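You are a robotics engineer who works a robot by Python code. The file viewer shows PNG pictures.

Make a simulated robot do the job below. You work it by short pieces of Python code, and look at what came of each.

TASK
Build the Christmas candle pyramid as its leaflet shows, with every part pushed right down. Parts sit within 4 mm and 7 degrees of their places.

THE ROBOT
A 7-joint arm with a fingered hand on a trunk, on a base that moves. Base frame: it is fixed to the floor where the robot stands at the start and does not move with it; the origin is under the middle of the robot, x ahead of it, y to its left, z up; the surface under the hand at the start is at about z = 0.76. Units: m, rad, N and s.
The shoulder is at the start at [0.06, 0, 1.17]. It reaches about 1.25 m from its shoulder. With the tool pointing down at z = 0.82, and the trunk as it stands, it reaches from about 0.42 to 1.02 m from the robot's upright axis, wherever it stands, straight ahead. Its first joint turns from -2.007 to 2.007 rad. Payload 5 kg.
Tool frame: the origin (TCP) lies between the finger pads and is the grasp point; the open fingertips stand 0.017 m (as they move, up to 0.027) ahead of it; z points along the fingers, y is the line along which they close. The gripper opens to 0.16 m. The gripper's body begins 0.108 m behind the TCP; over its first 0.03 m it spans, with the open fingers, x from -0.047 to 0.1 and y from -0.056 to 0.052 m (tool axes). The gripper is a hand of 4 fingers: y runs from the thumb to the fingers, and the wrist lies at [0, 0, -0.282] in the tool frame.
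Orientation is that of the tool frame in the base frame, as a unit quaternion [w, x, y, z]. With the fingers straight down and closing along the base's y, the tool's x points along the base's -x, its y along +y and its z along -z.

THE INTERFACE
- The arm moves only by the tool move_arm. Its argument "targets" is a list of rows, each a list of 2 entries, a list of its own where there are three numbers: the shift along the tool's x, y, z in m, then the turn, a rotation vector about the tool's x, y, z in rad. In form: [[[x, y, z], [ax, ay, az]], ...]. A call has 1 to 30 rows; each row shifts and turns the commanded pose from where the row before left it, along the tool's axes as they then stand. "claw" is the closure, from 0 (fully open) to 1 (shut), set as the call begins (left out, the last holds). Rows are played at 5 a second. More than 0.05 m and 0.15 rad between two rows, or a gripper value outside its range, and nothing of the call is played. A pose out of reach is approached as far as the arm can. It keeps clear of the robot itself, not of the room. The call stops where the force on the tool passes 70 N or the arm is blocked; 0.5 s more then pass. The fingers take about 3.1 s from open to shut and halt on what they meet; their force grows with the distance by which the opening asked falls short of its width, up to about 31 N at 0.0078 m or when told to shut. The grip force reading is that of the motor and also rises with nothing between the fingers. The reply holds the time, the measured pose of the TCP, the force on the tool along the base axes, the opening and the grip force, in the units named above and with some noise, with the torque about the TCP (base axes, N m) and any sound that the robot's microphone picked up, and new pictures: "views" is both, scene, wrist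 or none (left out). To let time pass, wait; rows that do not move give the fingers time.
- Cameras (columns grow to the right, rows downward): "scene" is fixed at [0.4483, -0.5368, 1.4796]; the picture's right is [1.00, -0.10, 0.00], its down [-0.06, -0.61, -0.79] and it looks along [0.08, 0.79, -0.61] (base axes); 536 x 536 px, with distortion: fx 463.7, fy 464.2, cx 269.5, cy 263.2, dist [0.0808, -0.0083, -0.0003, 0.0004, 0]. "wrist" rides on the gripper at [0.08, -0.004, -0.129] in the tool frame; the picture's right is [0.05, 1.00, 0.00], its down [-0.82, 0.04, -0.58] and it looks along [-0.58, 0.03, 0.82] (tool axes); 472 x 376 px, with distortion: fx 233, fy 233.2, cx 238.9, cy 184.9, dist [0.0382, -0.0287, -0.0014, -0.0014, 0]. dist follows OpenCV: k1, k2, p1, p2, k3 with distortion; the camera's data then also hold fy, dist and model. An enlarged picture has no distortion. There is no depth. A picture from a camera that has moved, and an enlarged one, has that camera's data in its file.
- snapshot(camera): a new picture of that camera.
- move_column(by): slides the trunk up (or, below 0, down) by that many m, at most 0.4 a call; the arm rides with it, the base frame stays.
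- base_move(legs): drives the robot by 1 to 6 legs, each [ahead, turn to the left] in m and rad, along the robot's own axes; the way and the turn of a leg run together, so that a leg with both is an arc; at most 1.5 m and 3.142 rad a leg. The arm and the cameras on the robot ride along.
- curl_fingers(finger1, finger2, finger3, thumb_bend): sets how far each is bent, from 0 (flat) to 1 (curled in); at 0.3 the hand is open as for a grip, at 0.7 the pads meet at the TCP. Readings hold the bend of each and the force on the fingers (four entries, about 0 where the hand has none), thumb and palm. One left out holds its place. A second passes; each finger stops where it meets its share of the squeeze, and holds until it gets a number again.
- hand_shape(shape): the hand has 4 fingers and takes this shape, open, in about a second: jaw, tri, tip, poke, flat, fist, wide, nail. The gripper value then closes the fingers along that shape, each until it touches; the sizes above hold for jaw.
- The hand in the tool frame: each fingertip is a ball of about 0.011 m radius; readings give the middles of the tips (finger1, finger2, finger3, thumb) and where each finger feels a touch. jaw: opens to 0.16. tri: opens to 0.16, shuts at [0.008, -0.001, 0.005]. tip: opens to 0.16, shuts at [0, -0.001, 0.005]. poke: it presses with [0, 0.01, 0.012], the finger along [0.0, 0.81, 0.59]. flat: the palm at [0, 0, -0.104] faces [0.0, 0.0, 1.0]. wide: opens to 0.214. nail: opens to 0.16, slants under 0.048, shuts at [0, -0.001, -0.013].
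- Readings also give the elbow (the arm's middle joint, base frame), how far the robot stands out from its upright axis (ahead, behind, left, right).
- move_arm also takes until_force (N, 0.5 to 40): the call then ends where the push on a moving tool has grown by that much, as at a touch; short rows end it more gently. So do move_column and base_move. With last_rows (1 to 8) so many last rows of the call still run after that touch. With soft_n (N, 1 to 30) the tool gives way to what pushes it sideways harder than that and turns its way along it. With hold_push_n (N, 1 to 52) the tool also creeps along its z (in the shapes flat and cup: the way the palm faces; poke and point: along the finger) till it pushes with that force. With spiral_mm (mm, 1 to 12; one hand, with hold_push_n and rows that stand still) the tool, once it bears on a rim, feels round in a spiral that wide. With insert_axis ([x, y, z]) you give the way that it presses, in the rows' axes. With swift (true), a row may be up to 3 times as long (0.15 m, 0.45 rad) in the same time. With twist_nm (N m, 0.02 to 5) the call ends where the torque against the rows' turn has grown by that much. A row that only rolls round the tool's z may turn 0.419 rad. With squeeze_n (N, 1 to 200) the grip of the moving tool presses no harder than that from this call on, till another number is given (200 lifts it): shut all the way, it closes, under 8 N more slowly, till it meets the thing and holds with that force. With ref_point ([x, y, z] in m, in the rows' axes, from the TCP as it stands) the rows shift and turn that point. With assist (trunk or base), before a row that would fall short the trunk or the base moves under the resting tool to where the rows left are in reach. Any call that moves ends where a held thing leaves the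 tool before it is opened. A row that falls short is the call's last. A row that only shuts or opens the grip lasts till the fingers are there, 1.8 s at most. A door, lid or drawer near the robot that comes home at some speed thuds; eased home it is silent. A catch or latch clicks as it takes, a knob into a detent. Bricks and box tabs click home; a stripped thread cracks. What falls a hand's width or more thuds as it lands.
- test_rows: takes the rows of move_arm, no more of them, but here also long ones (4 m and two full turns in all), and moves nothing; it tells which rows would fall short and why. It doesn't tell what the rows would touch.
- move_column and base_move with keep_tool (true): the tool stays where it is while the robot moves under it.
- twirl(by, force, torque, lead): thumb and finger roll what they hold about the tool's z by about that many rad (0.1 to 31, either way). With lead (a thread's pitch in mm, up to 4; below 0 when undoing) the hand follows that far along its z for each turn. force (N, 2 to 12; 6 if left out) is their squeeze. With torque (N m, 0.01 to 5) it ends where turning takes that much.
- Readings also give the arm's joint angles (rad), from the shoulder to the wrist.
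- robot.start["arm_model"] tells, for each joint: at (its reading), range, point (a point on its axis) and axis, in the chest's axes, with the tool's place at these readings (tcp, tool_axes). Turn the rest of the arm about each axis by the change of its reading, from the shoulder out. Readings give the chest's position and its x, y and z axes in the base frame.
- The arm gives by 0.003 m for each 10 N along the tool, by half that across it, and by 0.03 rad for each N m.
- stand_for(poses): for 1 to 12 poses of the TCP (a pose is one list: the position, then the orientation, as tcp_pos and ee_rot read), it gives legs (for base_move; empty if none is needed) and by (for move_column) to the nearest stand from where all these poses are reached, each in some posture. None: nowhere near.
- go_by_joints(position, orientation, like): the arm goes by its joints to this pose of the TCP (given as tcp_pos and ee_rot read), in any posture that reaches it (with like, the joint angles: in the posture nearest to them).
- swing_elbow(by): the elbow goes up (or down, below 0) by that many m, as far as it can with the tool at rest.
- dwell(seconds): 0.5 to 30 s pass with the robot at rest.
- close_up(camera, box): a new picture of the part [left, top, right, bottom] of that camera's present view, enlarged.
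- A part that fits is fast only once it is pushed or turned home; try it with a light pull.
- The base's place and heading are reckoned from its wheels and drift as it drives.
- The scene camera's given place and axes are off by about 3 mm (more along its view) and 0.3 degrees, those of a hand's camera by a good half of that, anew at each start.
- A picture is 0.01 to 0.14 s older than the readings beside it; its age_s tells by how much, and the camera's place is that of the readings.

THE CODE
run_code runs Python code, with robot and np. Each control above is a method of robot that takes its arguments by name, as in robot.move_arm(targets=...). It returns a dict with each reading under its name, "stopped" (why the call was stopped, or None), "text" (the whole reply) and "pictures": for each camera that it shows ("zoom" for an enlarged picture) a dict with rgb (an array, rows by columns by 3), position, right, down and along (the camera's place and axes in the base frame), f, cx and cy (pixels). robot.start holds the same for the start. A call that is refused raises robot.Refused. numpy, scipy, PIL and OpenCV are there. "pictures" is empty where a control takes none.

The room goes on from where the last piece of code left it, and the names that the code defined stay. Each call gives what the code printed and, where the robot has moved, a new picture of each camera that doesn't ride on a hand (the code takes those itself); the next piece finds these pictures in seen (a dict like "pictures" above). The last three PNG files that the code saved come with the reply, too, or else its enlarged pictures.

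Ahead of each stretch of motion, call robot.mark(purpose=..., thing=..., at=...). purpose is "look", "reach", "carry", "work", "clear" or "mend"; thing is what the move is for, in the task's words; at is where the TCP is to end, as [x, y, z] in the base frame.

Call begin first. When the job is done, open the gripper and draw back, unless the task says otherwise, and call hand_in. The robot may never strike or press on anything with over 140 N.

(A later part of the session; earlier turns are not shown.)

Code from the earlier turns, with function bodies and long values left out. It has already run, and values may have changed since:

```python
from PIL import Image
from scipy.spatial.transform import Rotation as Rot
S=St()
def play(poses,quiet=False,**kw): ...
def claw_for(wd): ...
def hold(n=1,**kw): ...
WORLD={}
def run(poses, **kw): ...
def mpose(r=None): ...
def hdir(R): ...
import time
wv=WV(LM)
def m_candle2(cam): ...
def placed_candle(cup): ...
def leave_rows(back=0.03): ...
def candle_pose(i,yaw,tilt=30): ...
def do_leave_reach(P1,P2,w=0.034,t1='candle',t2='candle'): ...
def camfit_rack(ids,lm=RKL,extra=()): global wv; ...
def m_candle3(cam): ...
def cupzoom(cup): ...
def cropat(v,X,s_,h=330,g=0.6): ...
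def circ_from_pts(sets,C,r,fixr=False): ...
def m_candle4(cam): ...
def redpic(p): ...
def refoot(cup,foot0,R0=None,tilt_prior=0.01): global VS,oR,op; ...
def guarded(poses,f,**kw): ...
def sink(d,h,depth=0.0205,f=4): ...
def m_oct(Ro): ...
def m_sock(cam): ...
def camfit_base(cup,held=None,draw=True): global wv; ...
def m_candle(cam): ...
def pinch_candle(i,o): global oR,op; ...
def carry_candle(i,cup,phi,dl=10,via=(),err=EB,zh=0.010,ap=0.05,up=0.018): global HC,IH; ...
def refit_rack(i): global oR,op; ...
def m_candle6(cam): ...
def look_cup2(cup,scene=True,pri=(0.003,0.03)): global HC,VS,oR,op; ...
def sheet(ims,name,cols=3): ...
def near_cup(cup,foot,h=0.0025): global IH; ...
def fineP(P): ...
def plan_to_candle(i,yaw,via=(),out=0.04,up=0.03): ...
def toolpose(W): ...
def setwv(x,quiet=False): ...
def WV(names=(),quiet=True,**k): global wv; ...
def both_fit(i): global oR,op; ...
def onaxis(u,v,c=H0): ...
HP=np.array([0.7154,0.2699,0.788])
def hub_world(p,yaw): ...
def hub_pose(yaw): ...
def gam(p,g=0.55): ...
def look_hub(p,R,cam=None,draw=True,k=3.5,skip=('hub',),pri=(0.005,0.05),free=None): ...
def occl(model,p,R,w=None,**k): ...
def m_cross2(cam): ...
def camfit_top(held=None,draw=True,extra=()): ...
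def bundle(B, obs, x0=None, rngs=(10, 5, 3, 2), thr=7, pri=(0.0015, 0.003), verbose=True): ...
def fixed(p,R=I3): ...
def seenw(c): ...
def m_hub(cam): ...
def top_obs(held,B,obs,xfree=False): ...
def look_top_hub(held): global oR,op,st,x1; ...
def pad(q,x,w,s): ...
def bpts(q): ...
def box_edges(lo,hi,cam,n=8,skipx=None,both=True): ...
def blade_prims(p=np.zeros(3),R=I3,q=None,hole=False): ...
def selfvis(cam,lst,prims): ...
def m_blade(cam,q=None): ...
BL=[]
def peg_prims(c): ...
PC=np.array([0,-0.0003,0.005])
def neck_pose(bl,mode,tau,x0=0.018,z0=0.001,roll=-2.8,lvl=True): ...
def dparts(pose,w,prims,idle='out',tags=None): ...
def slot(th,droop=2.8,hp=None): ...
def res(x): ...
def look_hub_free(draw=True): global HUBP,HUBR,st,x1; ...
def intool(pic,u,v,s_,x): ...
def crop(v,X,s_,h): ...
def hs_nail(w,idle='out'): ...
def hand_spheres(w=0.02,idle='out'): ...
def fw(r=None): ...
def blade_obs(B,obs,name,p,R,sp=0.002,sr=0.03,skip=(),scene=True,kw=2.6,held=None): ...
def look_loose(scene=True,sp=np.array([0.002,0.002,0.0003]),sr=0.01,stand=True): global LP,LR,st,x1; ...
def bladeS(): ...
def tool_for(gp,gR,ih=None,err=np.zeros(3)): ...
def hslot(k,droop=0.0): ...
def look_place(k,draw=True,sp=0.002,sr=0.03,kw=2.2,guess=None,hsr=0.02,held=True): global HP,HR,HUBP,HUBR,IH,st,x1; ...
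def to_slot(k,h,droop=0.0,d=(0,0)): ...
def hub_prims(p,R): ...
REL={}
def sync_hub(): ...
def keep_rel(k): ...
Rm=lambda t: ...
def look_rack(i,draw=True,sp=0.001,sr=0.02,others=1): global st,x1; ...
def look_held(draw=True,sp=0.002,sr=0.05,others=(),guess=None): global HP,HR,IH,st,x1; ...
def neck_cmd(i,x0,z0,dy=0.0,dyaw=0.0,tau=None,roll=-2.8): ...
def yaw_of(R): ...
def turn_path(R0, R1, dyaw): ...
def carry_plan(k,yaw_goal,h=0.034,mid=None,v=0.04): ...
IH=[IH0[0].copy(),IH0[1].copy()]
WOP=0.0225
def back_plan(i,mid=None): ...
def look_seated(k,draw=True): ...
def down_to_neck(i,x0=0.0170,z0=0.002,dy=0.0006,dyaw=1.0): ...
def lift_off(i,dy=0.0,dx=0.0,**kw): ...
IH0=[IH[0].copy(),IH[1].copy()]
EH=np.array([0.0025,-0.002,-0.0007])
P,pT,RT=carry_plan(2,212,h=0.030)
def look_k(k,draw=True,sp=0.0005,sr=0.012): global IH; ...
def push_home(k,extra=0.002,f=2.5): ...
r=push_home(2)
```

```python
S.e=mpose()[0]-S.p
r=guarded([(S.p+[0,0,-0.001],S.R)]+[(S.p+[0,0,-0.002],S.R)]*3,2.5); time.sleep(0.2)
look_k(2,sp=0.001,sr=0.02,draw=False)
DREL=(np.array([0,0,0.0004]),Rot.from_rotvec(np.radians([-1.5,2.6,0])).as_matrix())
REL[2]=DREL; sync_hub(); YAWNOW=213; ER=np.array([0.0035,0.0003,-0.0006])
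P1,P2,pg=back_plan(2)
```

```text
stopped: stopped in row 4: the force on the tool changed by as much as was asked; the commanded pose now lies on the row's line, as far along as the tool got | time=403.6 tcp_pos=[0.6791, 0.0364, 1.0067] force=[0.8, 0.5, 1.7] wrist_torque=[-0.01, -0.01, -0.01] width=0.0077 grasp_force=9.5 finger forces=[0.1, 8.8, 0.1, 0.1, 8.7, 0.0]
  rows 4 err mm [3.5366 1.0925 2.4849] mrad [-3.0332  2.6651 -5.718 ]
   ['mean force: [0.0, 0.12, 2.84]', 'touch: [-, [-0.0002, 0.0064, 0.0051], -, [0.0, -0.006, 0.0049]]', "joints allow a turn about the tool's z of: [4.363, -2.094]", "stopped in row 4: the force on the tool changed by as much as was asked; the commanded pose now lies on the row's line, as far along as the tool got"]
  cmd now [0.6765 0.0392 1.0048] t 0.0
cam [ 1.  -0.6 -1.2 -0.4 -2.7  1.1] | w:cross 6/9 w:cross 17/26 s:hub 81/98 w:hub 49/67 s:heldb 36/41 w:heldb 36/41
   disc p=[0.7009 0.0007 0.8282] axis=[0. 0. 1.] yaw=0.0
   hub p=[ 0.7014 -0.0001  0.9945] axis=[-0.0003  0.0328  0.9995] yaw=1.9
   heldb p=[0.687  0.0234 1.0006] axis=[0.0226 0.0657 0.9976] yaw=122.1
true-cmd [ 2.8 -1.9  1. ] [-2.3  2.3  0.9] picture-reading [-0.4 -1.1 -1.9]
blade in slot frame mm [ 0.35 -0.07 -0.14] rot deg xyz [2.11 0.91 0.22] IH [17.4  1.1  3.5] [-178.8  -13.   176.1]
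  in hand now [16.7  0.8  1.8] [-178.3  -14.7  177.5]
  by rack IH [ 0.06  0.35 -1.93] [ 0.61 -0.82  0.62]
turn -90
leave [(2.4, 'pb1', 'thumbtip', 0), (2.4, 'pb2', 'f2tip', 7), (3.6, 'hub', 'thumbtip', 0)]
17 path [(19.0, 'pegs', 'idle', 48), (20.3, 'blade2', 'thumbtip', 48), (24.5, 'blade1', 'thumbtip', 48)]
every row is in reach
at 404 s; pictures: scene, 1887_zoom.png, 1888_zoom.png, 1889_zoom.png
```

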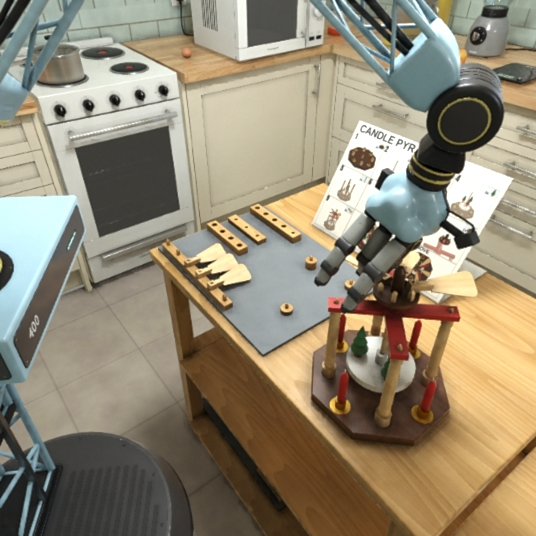

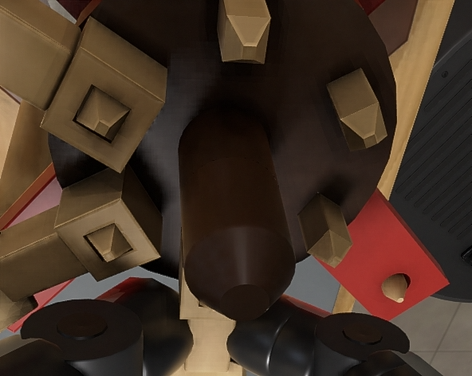

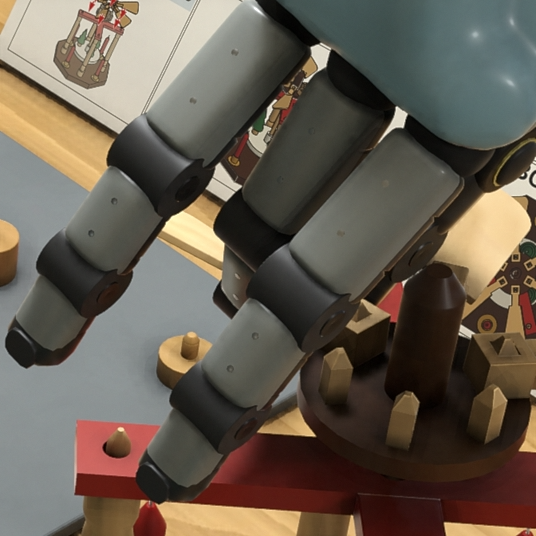

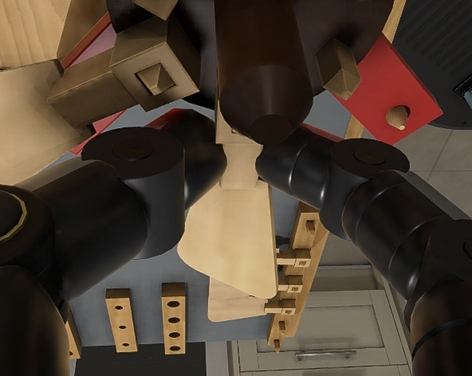

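```python
robot.mark(purpose='clear',thing='blade',at=P1[-1][0].round(4).tolist())
r=play(P1,claw=claw_for(WOP)); time.sleep(0.3); assert not r['stopped']
look_seated(2); Image.open('o.png').save('seat.png')
assert abs(REL[2][0][2])<0.002
robot.mark(purpose='reach',thing='blade',at=pg.round(4).tolist())
r=run(P2); time.sleep(0.4); assert not r['stopped']; print(r['joint angles'],fw())
look_rack(2)
```

```text
stopped: None | time=406.1 tcp_pos=[0.6792, 0.037, 1.0397] force=[0.3, 0.6, -0.3] wrist_torque=[-0.01, -0.02, 0.02] width=0.0229 grasp_force=0.0 finger forces=[0.0, 0.0, 0.0, 0.0, 0.0, 0.0]
  rows 6 err mm [ 4.663  -1.1756  0.5037] mrad [-3.1758 -1.775  -6.001 ]
   ["joints allow a turn about the tool's z of: [4.538, -2.094]"]
cam [ 2.4 -0.2  0.3  2.7 -1.1  5. ] | w:cross 12/13 w:cross 18/27 w:C_nl 5/6 s:hub 92/107 w:hub 48/75 s:heldb 90/92 w:heldb 48/67
   disc p=[0.7009 0.0007 0.8282] axis=[0. 0. 1.] yaw=0.0
   hub p=[ 0.7012 -0.0002  0.9946] axis=[0.0067 0.0284 0.9996] yaw=2.3
   heldb p=[0.6867 0.0227 1.0015] axis=[-0.0248  0.0727  0.997 ] yaw=121.8
true-cmd [ 3.5 -2.6  1.2] [ 2.9 -1.5  1.2] picture-reading [ 1.1 -0.3  0.6]
blade in slot frame mm [-0.1   0.2   0.44] rot deg xyz [-0.18  3.12 -0.58] IH [17.4  1.1  3.5] [-178.8  -13.   176.1]
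stopped: None | time=410.1 tcp_pos=[0.3538, 0.3756, 0.8349] force=[0.3, -0.6, -0.6] wrist_torque=[-0.01, 0.0, -0.01] width=0.0229 grasp_force=0.1 finger forces=[0.0, 0.0, 0.1, 0.0, 0.0, 0.0]
  rows 17 err mm [ 3.6331 -0.7213  0.9128] mrad [-4.7053  3.7988 -1.8417]
   ["joints allow a turn about the tool's z of: [5.585, -3.316]"]
[-1.323, 0.634, -0.436, 2.414, -1.253, -0.227, 0.106] 0.023799999999999998
cam [ 0.3  1.3  1.1  0.7 -0.5 -0.5] | s:blade2 99/115 w:blade2 90/104 s:blade1 112/133 w:blade1 91/100
   blade2 p=[0.3395 0.3701 0.7928] axis=[0.0431 0.0251 0.9988] yaw=32.0
   blade1 p=[0.3674 0.3252 0.7928] axis=[0.0334 0.0343 0.9989] yaw=31.7
true-cmd [ 5.   0.5 -0. ] [-3.9  2.7  1.6] picture-reading [ 0.1 -0.1 -1.2]
pinch point in blade frame [16.74 -0.22 37.72] ball mid [16.72 -1.14 38.08] tool y in blade [-0.031  0.999  0.043]
at 410 s; pictures: scene, seat.png, o.png
```

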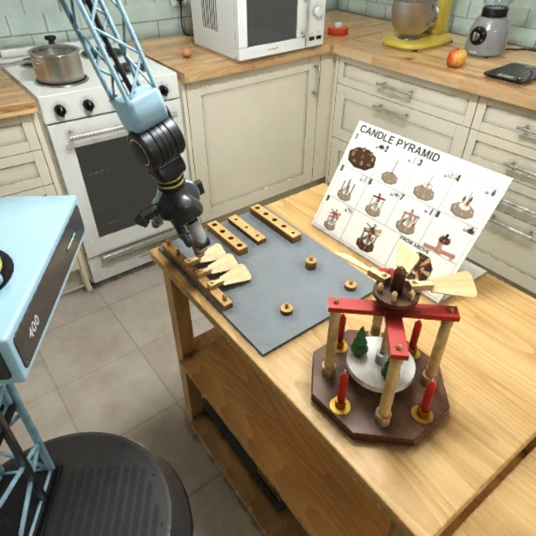

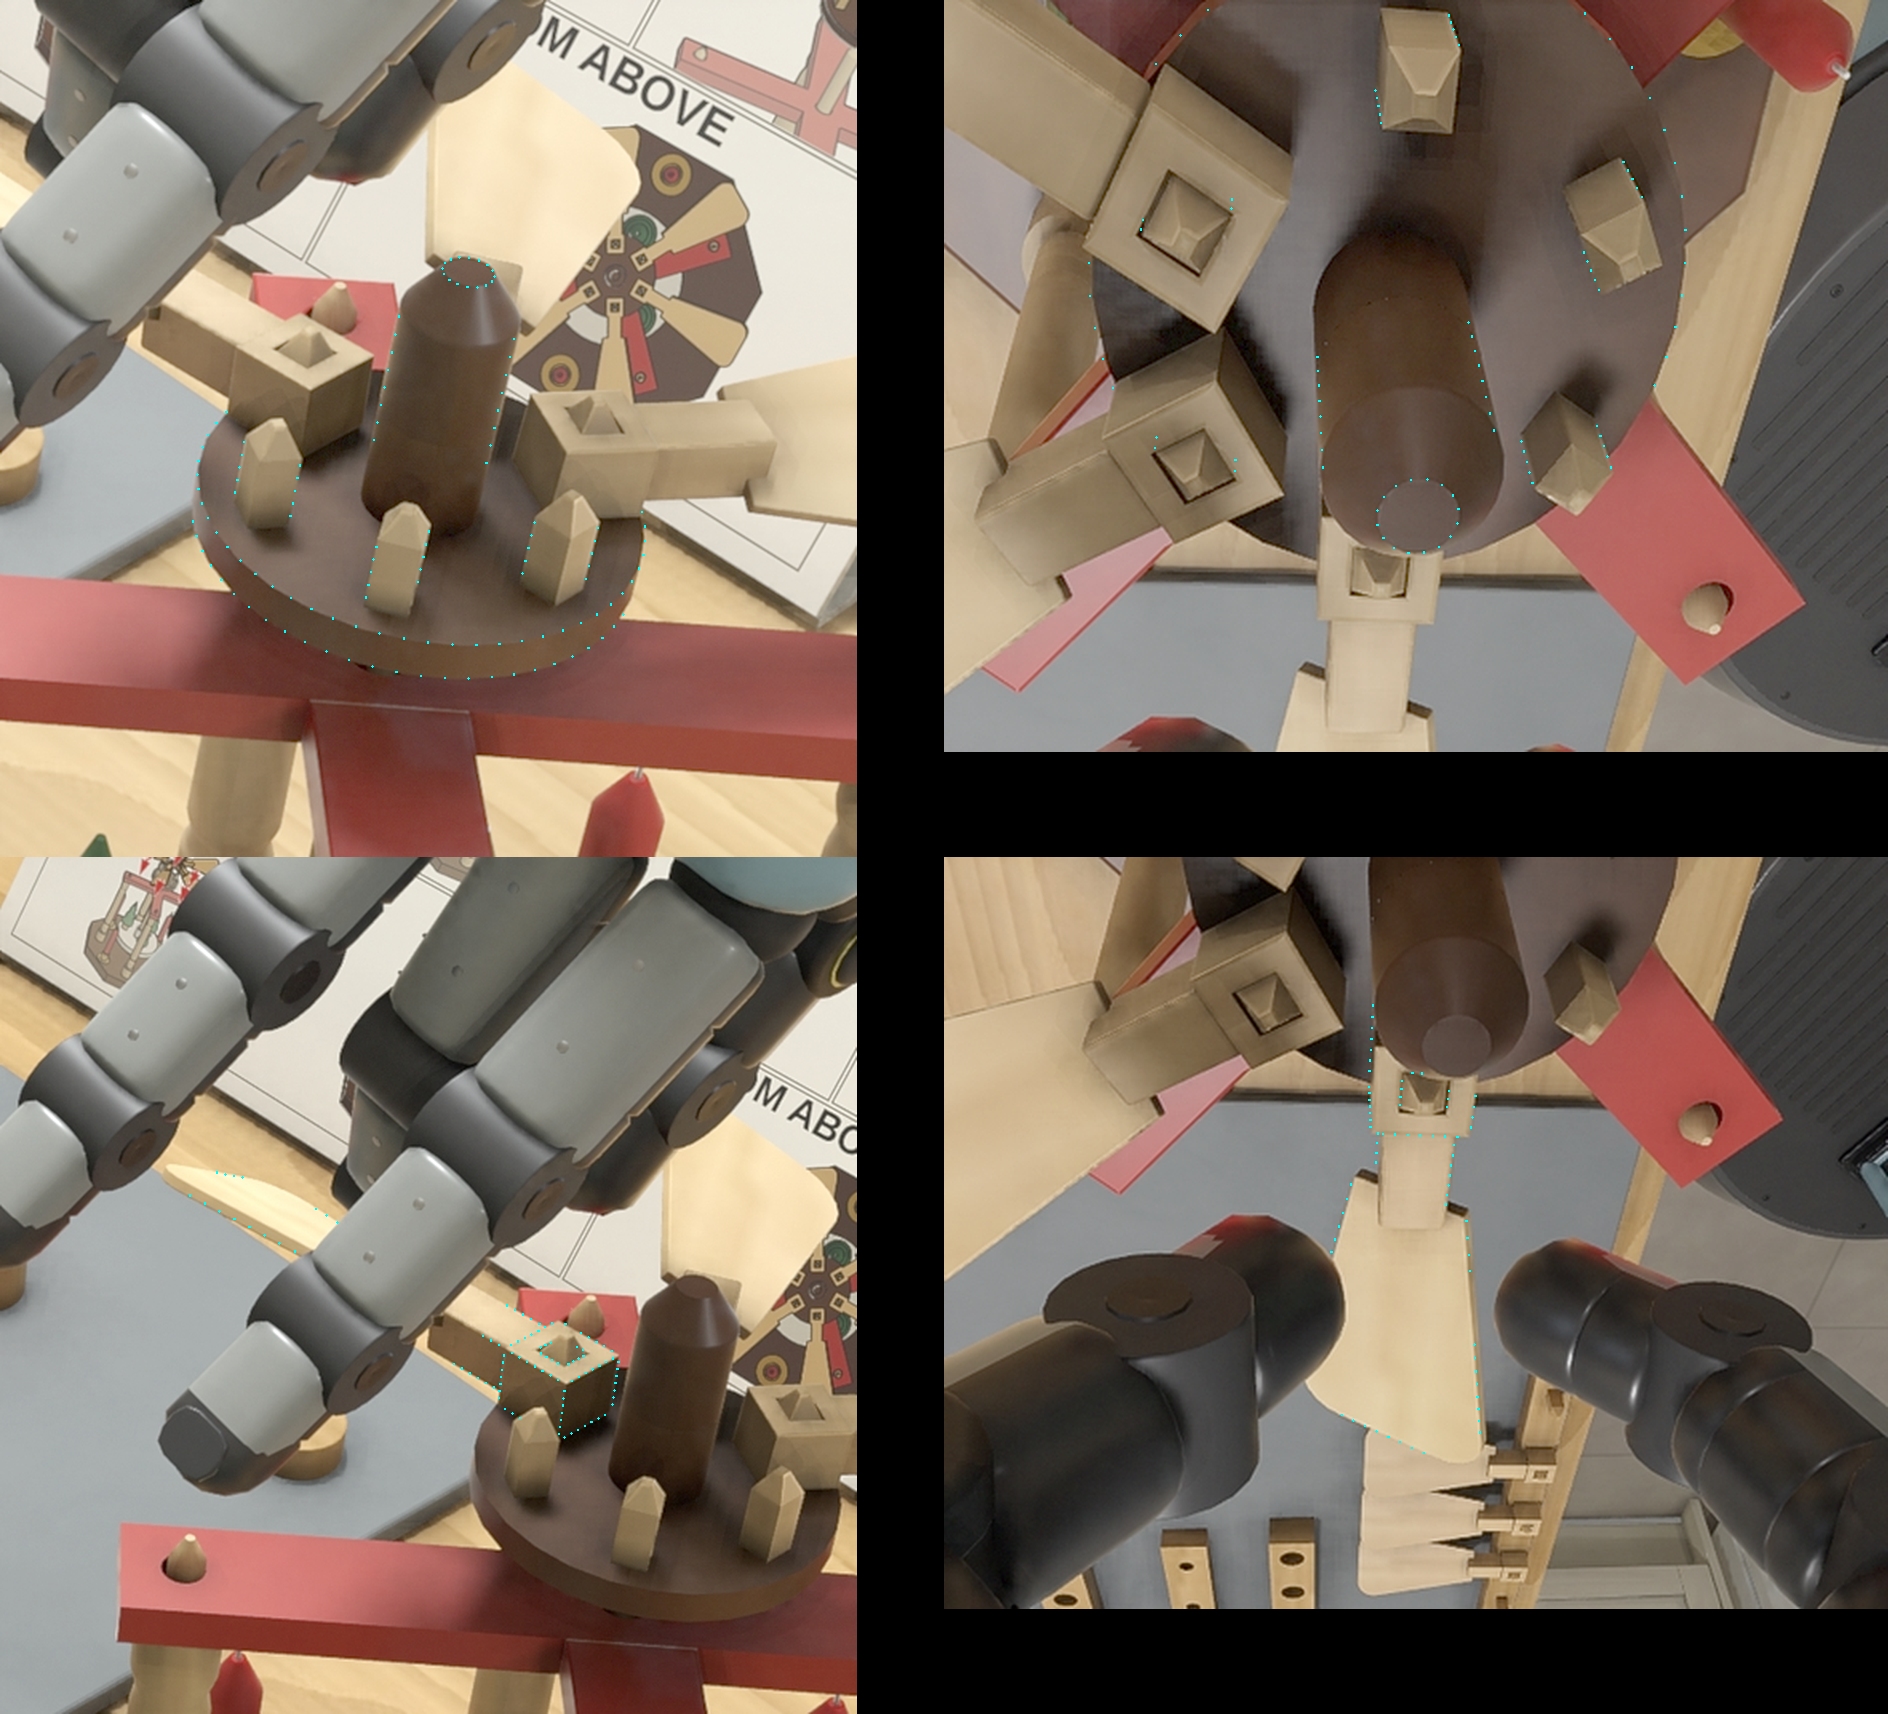

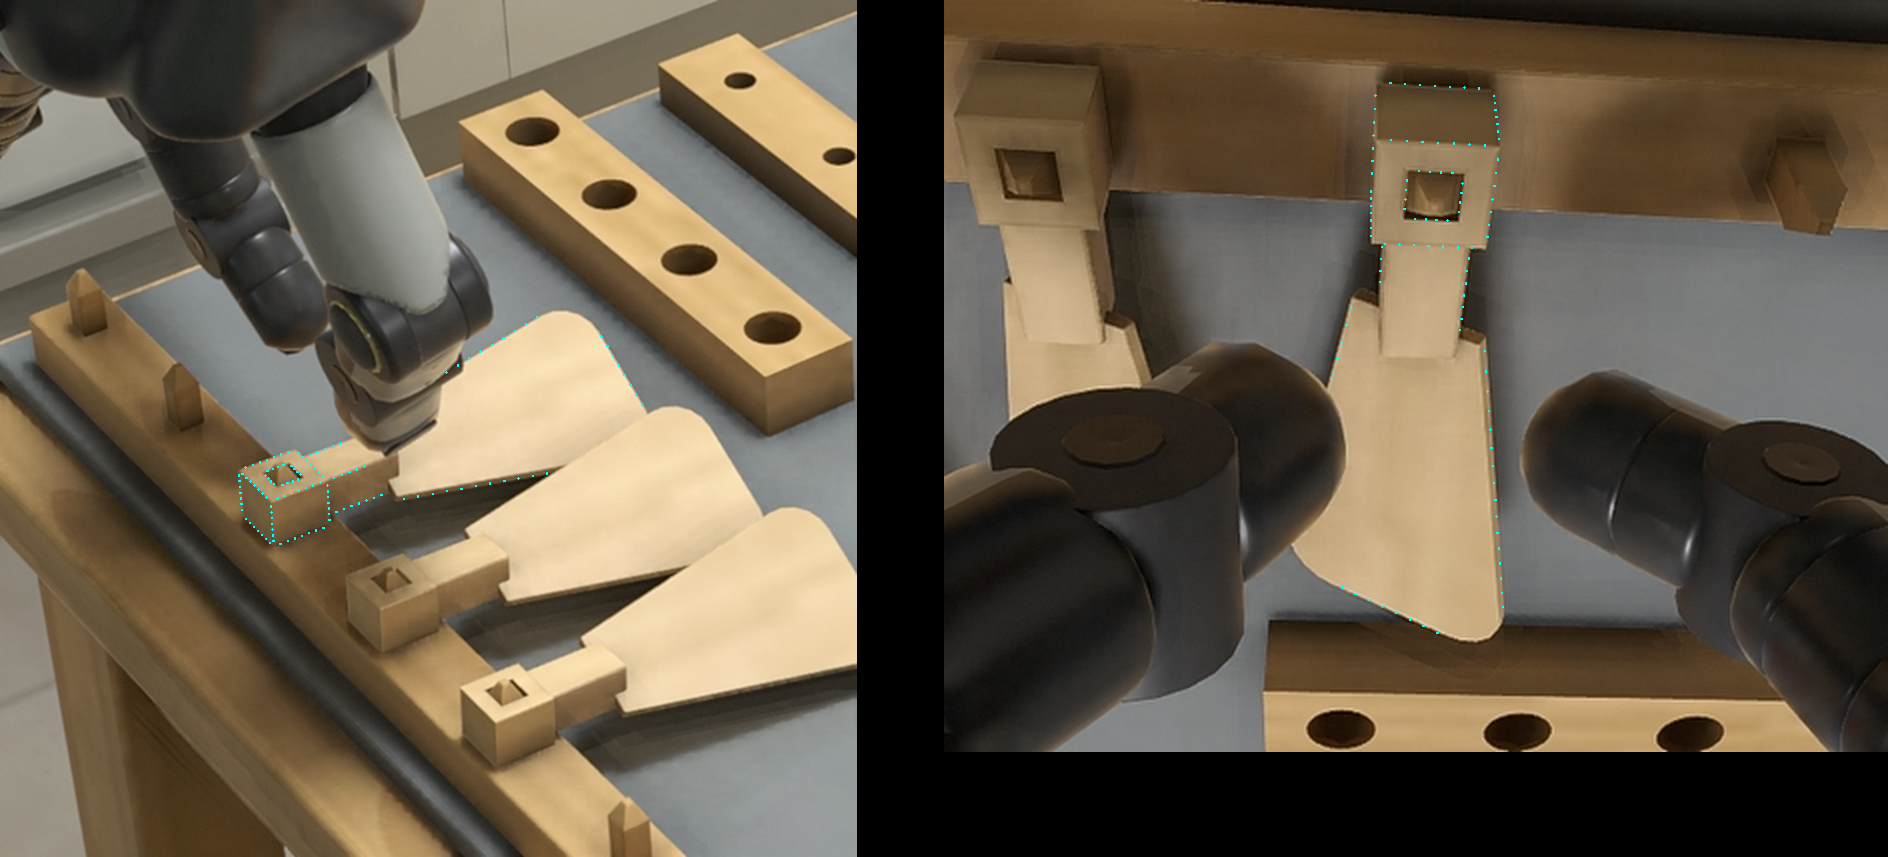

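```python
r=down_to_neck(2,x0=0.0170,z0=0.0022,dy=0.0002,dyaw=0.5)
look_rack(2)
```

```text
[(-1.3, 'brack', 'thumbtip', 15), (3.3, 'blade2', 'f2tip', 13), (5.5, 'blade1', 'thumb', 15)] every row is in reach
stopped: None | time=412.0 tcp_pos=[0.353, 0.3774, 0.7993] force=[0.3, 0.0, 1.2] wrist_torque=[-0.07, -0.03, 0.05] width=0.023 grasp_force=0.1 finger forces=[0.0, 0.0, 0.1, 0.0, 1.8, 0.1]
  rows 6 err mm [4.3768 1.4819 0.8079] mrad [-0.4328 -3.2702 -1.4174]
   ['touch: [-, -, -, [0.0095, -0.0241, 0.0125]]', "joints allow a turn about the tool's z of: [5.76, -2.094]"]
[-1.415, 0.759, -0.525, 2.409, -1.037, -0.344, -0.04]
cam [-0.7 -0.5 -0.   0.8  0.4 -1.6] | s:blade2 75/85 w:blade2 88/90 s:blade1 105/124 w:blade1 79/87
   blade2 p=[0.3395 0.37   0.7929] axis=[0.0359 0.0347 0.9988] yaw=32.0
   blade1 p=[0.3675 0.3253 0.7928] axis=[0.0381 0.0325 0.9987] yaw=32.0
true-cmd [ 5.9  0.8 -0.1] [ 1.  -4.2 -0.3] picture-reading [ 1.3  0.1 -0.7]
pinch point in blade frame [18.07  0.1   2.04] ball mid [18.03 -0.82  2.38] tool y in blade [-0.02   0.998  0.058]
at 412 s; pictures: scene, o.png
```

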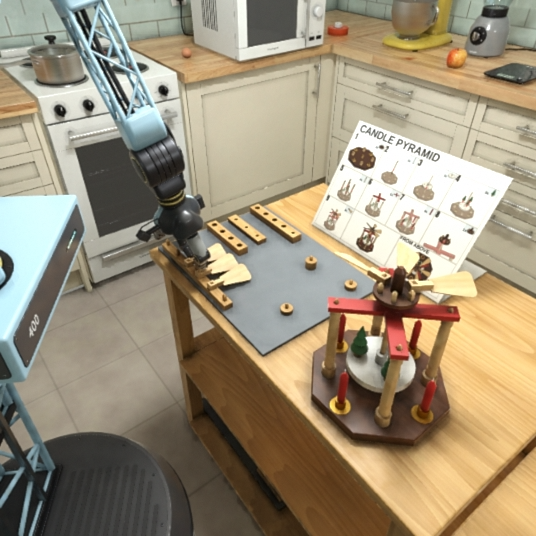

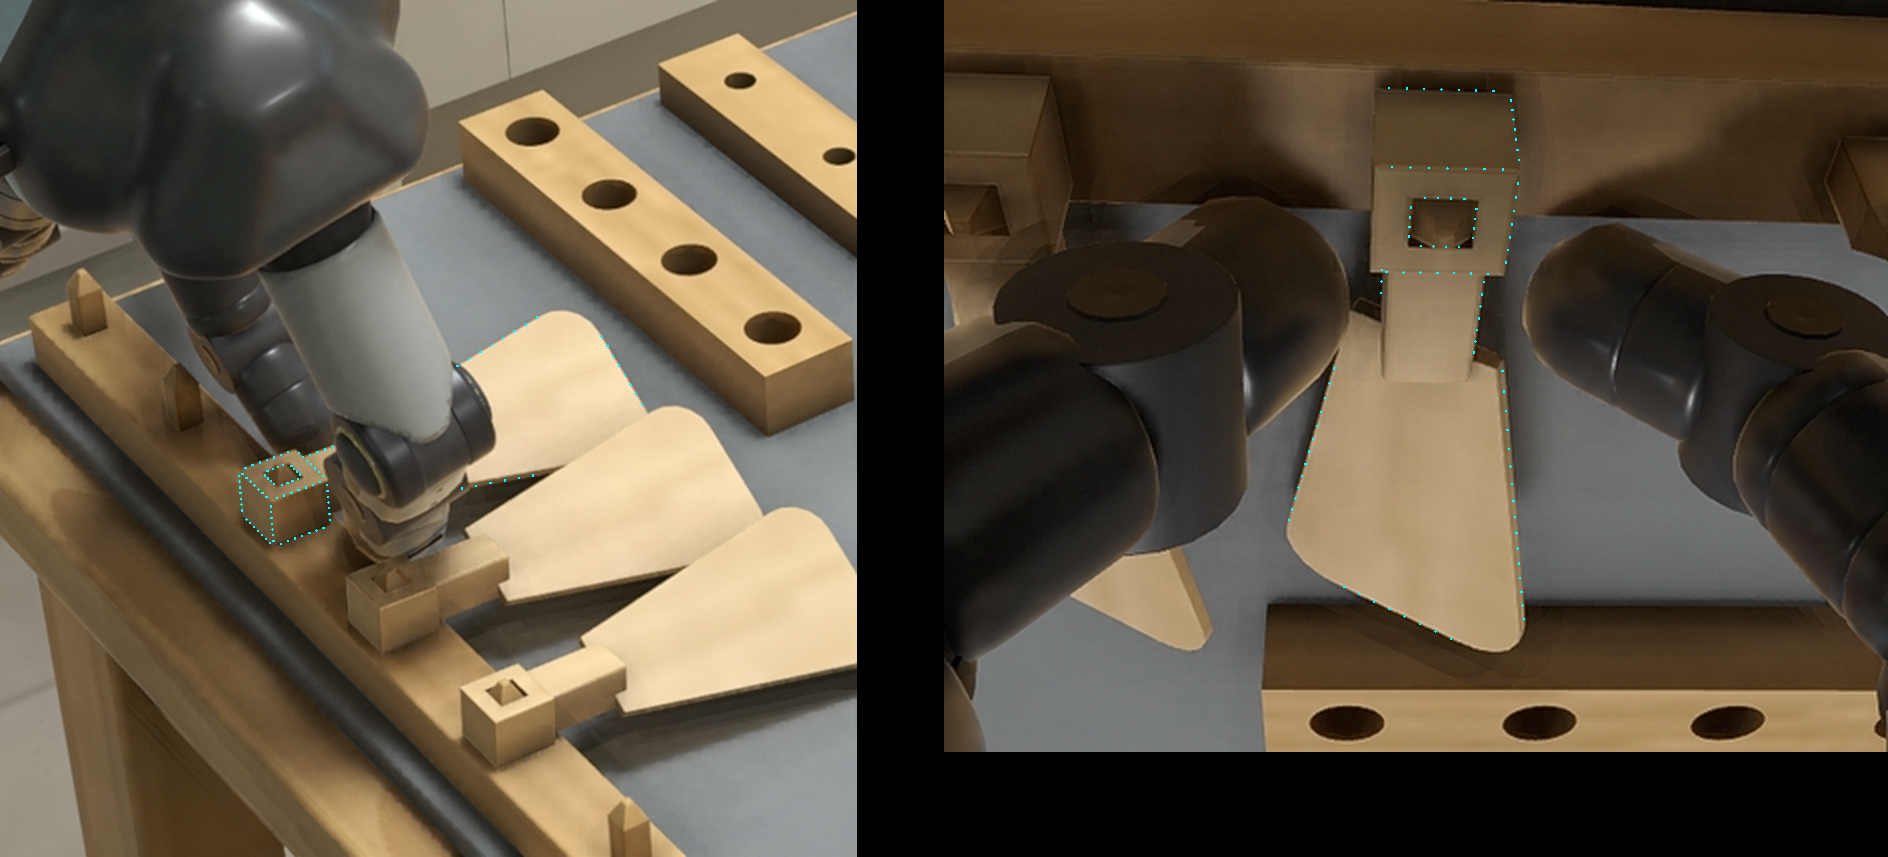

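```python
def nudge_close(i,goal=(0.0171,0.0002,0.003),tol=(0.0007,0.001,0.0012)):
    p,R=BL[i]; q=R.T@(wv.p+wv.R@PC-p); d=np.array(goal)-q
    if (np.abs(d)>tol).any():
        r=play([(S.p+R@d,S.R)],quiet=True); time.sleep(0.25); look_rack(i,draw=False,others=1 if i>0 else 0)
        p,R=BL[i]; q=R.T@(wv.p+wv.R@PC-p); d=np.array(goal)-q
    if (np.abs(d)>np.array([0.001,0.0012,0.0014])).any(): print('not closing',d); return None
    r=hold(3,claw=1.0,squeeze_n=14); print(r['fingertips'],r['bend'])
    WORLD.pop('blade%d'%i); look_held(others=(i-1,) if i>0 else (),guess=BL[i],sp=0.0006,sr=0.03)
    return r
r=nudge_close(2)
```

```text
cam [-0.3  0.5 -0.2  1.1 -0.4 -0.6] | s:blade2 77/86 w:blade2 92/101 s:blade1 109/123 w:blade1 77/88
   blade2 p=[0.3395 0.3701 0.7929] axis=[0.0371 0.0327 0.9988] yaw=31.9
   blade1 p=[0.3674 0.3253 0.7928] axis=[0.0391 0.0313 0.9987] yaw=32.0
true-cmd [ 5.9  0.8 -0.6] [ 0.7 -5.  -1. ] picture-reading [-0.2  1.2 -2.2]
pinch point in blade frame [17.1   0.08  2.55] ball mid [17.06 -0.84  2.9 ] tool y in blade [-0.021  0.998  0.055]
stopped: None | time=414.6 tcp_pos=[0.3534, 0.3755, 0.8004] force=[0.5, 0.3, 1.2] wrist_torque=[0.01, 0.02, 0.01] width=0.0106 grasp_force=6.5 finger forces=[0.0, 5.2, 0.1, 0.0, 5.7, 0.0]
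  rows 3 err mm [ 5.62   -0.0193  0.9   ] mrad [ 2.0384 -4.6123 -1.3337]
   ['mean force: [0.89, 0.16, 1.12]', 'touch: [-, [0.0003, 0.0048, 0.0053], -, [0.0005, -0.008, 0.005]]', "joints allow a turn about the tool's z of: [5.76, -2.094]"]
[[0.0297, 0.1032, 0.0009], [-0.0004, 0.0134, 0.0069], [-0.0298, 0.1078, -0.0012], [-0.0001, -0.0172, 0.0032]] [0.17, 0.69, 0.15, 0.67]
cam [-0.2  0.6 -0.1  0.3  0.1 -0.2] | s:heldb 67/79 w:heldb 66/71 w:blade1 79/91
   heldb p=[0.3393 0.3703 0.7933] axis=[0.0219 0.0393 0.999 ] yaw=31.6
   blade1 p=[0.3674 0.3253 0.7928] axis=[0.0398 0.0314 0.9987] yaw=32.0
true-cmd [ 5.9  1.2 -0.8] [ 0.4 -3.3 -2.5] picture-reading [-0.1  1.1 -2.2]
ypr [31.6  2.3 -1.3] pinch in blade [17.4  0.3  1.8] IH [17.3 -0.3  2.4] [-178.5  -14.6  175.7]
touch [None, array([17. ,  5.4,  1.8]), None, array([17.1, -7.4,  1.2])]
at 415 s; pictures: scene, o.png
```

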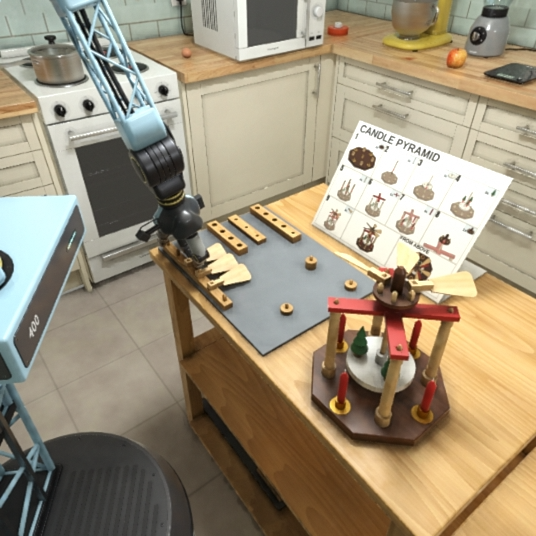

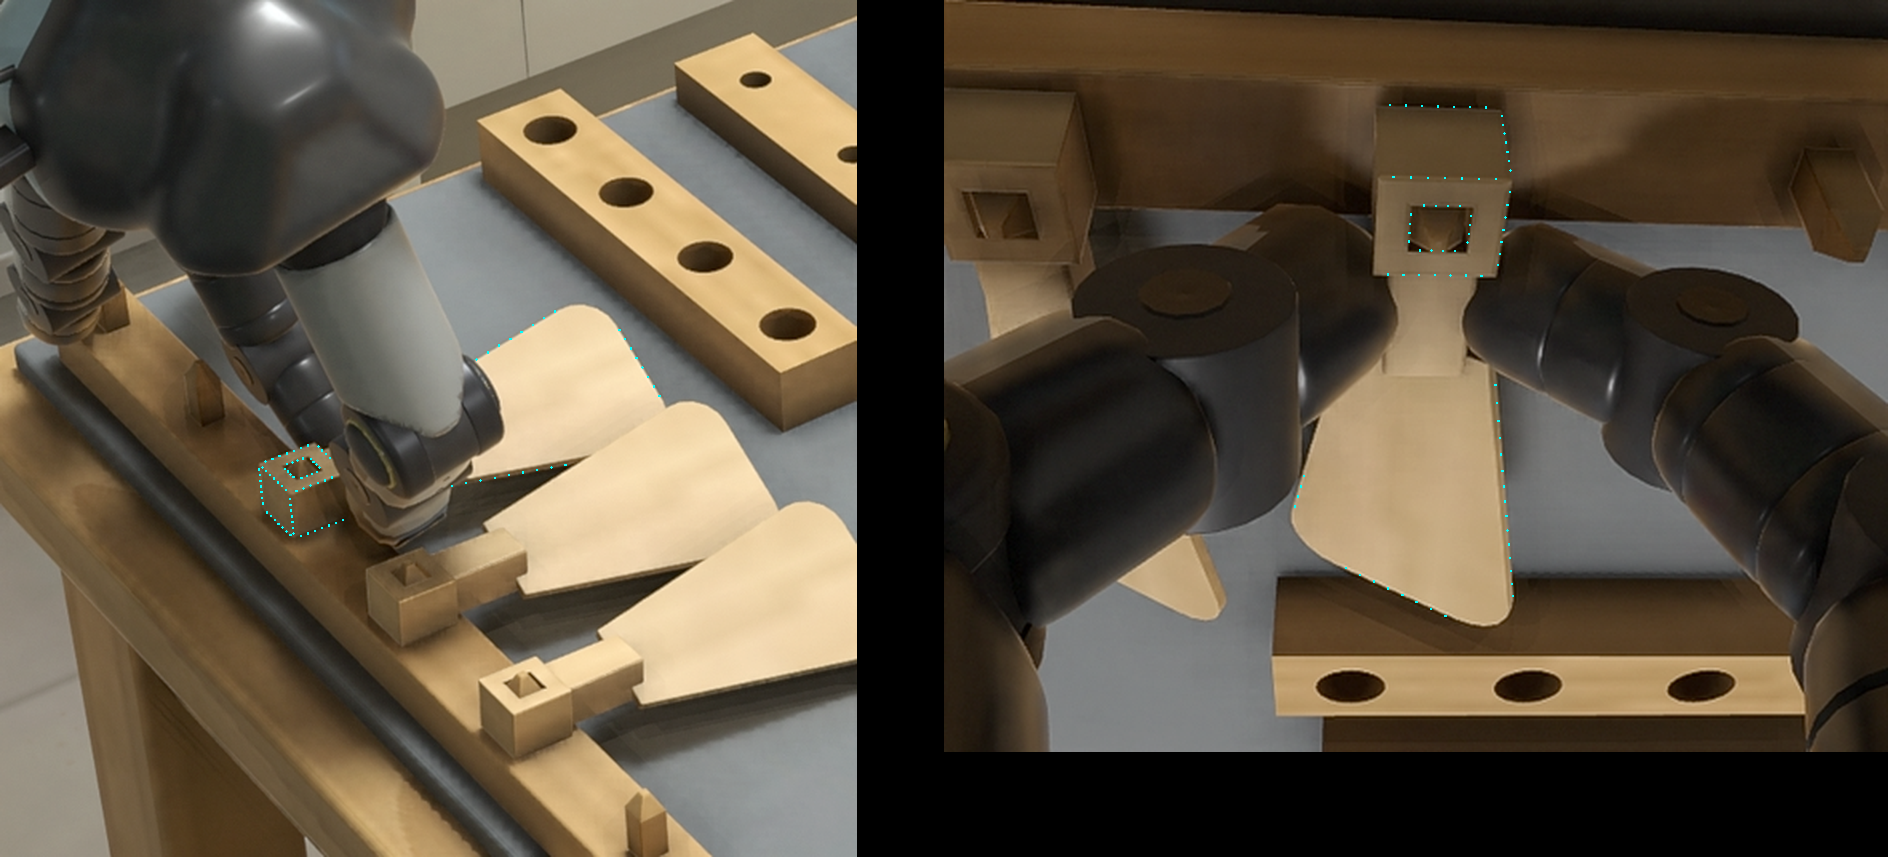

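```python
r=lift_off(2)
IH0=[IH[0].copy(),IH[1].copy()]
EH=np.array([0.003,-0.002,-0.0005])
P,pT,RT=carry_plan(3,272,h=0.030,mid=[(np.array([0.46,0.28,1.0]),0.4),(np.array([0.59,0.10,1.09]),0.85)])
```

```text
stopped: None | time=416.5 tcp_pos=[0.3533, 0.3756, 0.8252] force=[0.8, 0.1, -0.1] wrist_torque=[-0.01, 0.03, 0.01] width=0.0108 grasp_force=6.1 finger forces=[0.0, 4.9, 0.0, 0.0, 4.8, 0.0]
  rows 7 err mm [ 5.5195  0.0802 -0.3   ] mrad [ 2.0384 -4.6123 -1.3337]
   ['touch: [-, [0.0009, 0.0049, 0.0048], -, [0.0001, -0.0079, 0.004]]', "joints allow a turn about the tool's z of: [5.76, -2.793]"]
cam [-0.5  0.4  0.8  0.3 -0.5  0.5] | s:heldb 81/97 w:heldb 69/74 w:blade1 93/96
   heldb p=[0.3385 0.3703 0.8195] axis=[0.0212 0.056  0.9982] yaw=31.4
   blade1 p=[0.3675 0.3253 0.7929] axis=[0.0361 0.0276 0.999 ] yaw=31.6
true-cmd [ 4.9  1.1 -0.4] [ 1.6 -6.  -0.8] picture-reading [-1.6  0.8  0.1]
ypr [31.4  2.7 -2.1] pinch in blade [17.1  0.3  2.1] IH [17.1 -0.3  2.5] [-178.2  -15.2  174.8]
touch [None, array([16. ,  5.5,  2.5]), None, array([17. , -7.3,  2.4])]
yaw 123 -> 274
23 path [(8.3, 'hub', 'held', 66), (18.1, 'pb2', 'held', 66), (26.0, 'pegs', 'held', 0)]
seat [(1.5, 'hub', 'thumbtip', 0), (5.7, 'pb2', 'thumbtip', 0), (25.1, 'cross', 'thumbtip', 0), (27.3, 'ppP_near', 'idle', 0)]
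open 0.018 [(2.6, 'hub', 'thumbtip', 0), (5.1, 'pb2', 'thumb', 0), (24.7, 'cross', 'thumbtip', 0)]
open 0.024 [(2.9, 'pb2', 'thumbtip', 0), (3.6, 'hub', 'thumbtip', 0), (24.4, 'cross', 'thumbtip', 0)]
every row is in reach
at 417 s; pictures: scene, o.png
```

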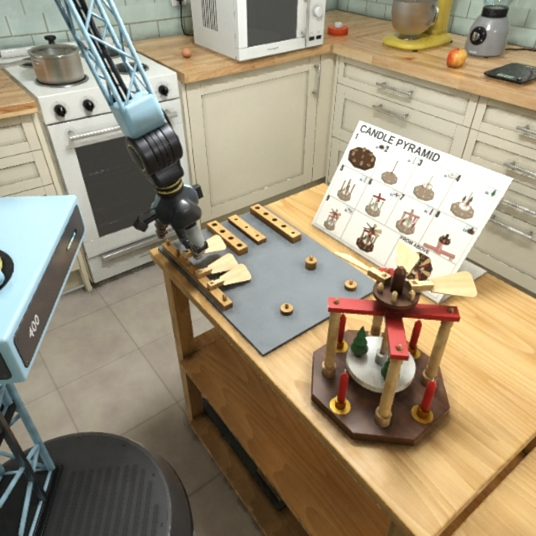

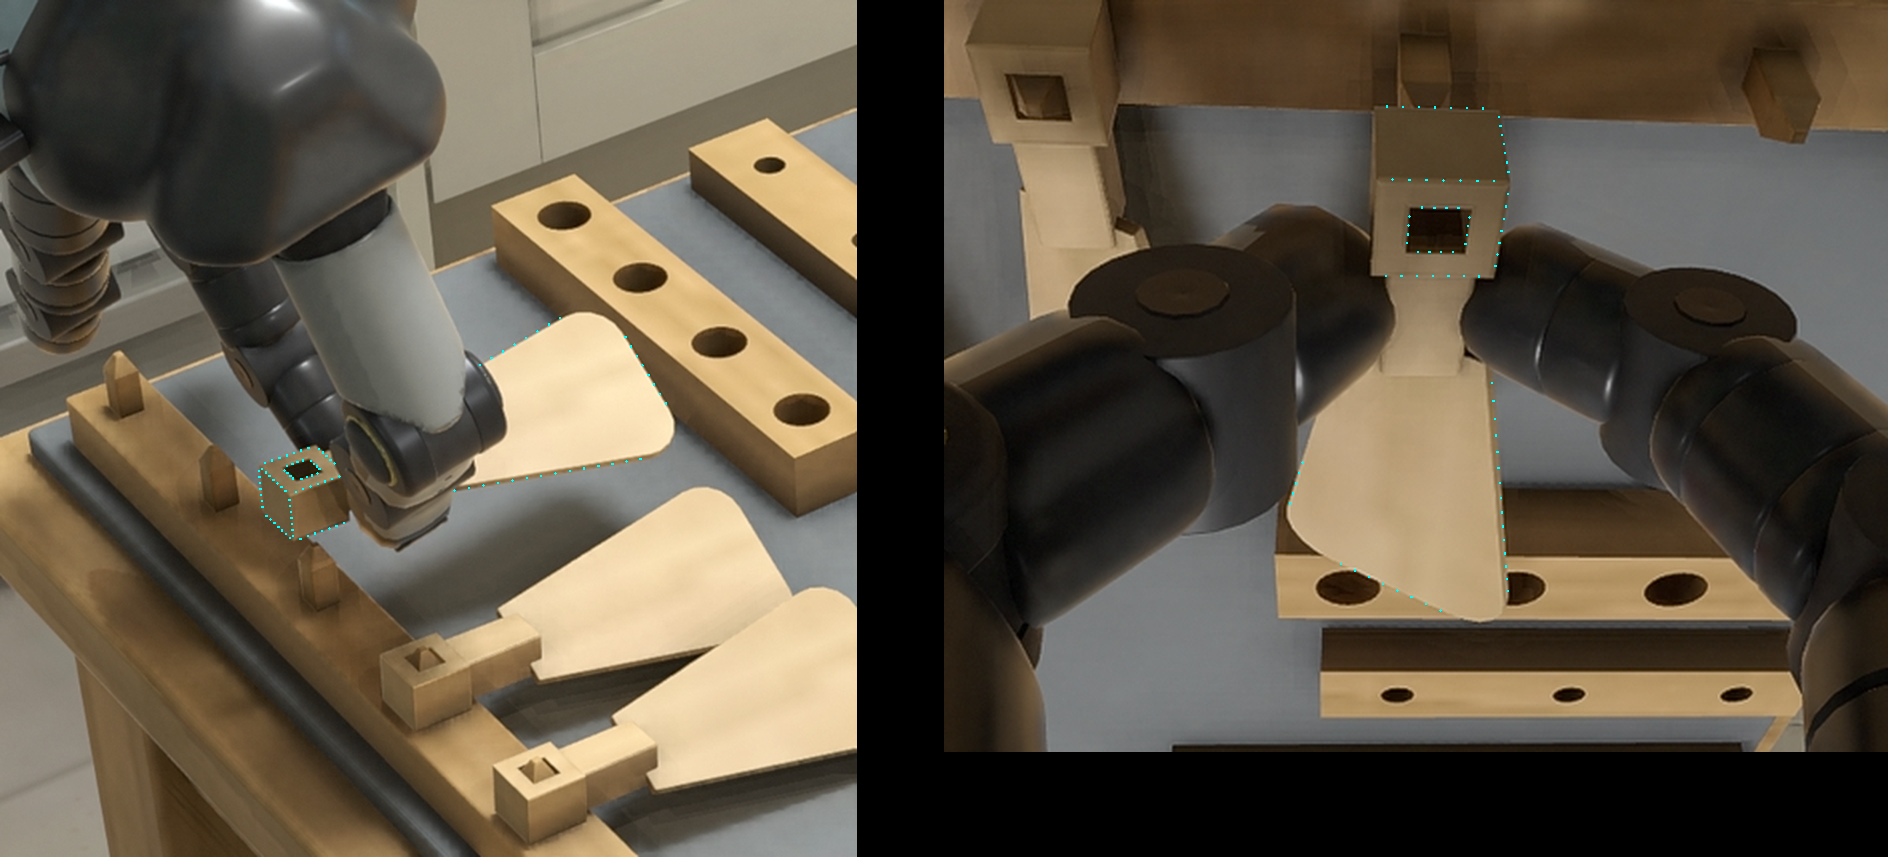

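```python
robot.mark(purpose='carry',thing='blade',at=(pT+EH).round(4).tolist())
r=run(P); time.sleep(0.4); print(r['joint angles'])
look_k(3)
```

```text
stopped: None | time=421.7 tcp_pos=[0.6585, -0.0047, 1.039] force=[0.1, -0.3, -0.6] wrist_torque=[-0.02, 0.01, -0.01] width=0.0097 grasp_force=5.9 finger forces=[0.0, 5.3, 0.1, 0.0, 5.2, 0.1]
  rows 23 err mm [ 4.1482 -1.2267  0.4178] mrad [-1.9769  4.2642 -3.9869]
   ['touch: [-, [-0.0002, 0.0052, 0.0052], -, [0.0009, -0.0069, 0.004]]', "joints allow a turn about the tool's z of: [5.585, -1.047]"]
[-0.752, 0.792, -1.03, 1.735, -2.634, -1.248, -2.061]
cam [ 1.2  0.1  0.7  3.9 -2.9  0.4] | w:cross 12/15 w:cross 3/5 w:cross 28/33 s:hub 15/19 w:hub 52/70 s:heldb 40/40 w:heldb 62/77
   hub p=[0.7015 0.0005 0.994 ] axis=[0.0036 0.0276 0.9996] yaw=2.2
   heldb p=[ 0.6752 -0.0012  1.0327] axis=[-0.0052  0.0198  0.9998] yaw=-177.4
true-cmd [ 3.8 -2.3  0.3] [-2.5  8.2 -1.1] picture-reading [ 0.5  0.7 -0.4]
blade in slot frame mm [-0.51  1.71 31.51] rot deg xyz [-0.43  0.52  0.32] IH [17.1 -0.3  2.5] [-178.2  -15.2  174.8]
  in hand now [17.2 -0.4  2.2] [-178.5  -15.9  174.3]
  by rack IH [-0.28  1.86 31.25] [ 0.16 -0.15  0.  ]
at 422 s; pictures: scene, o.png
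```

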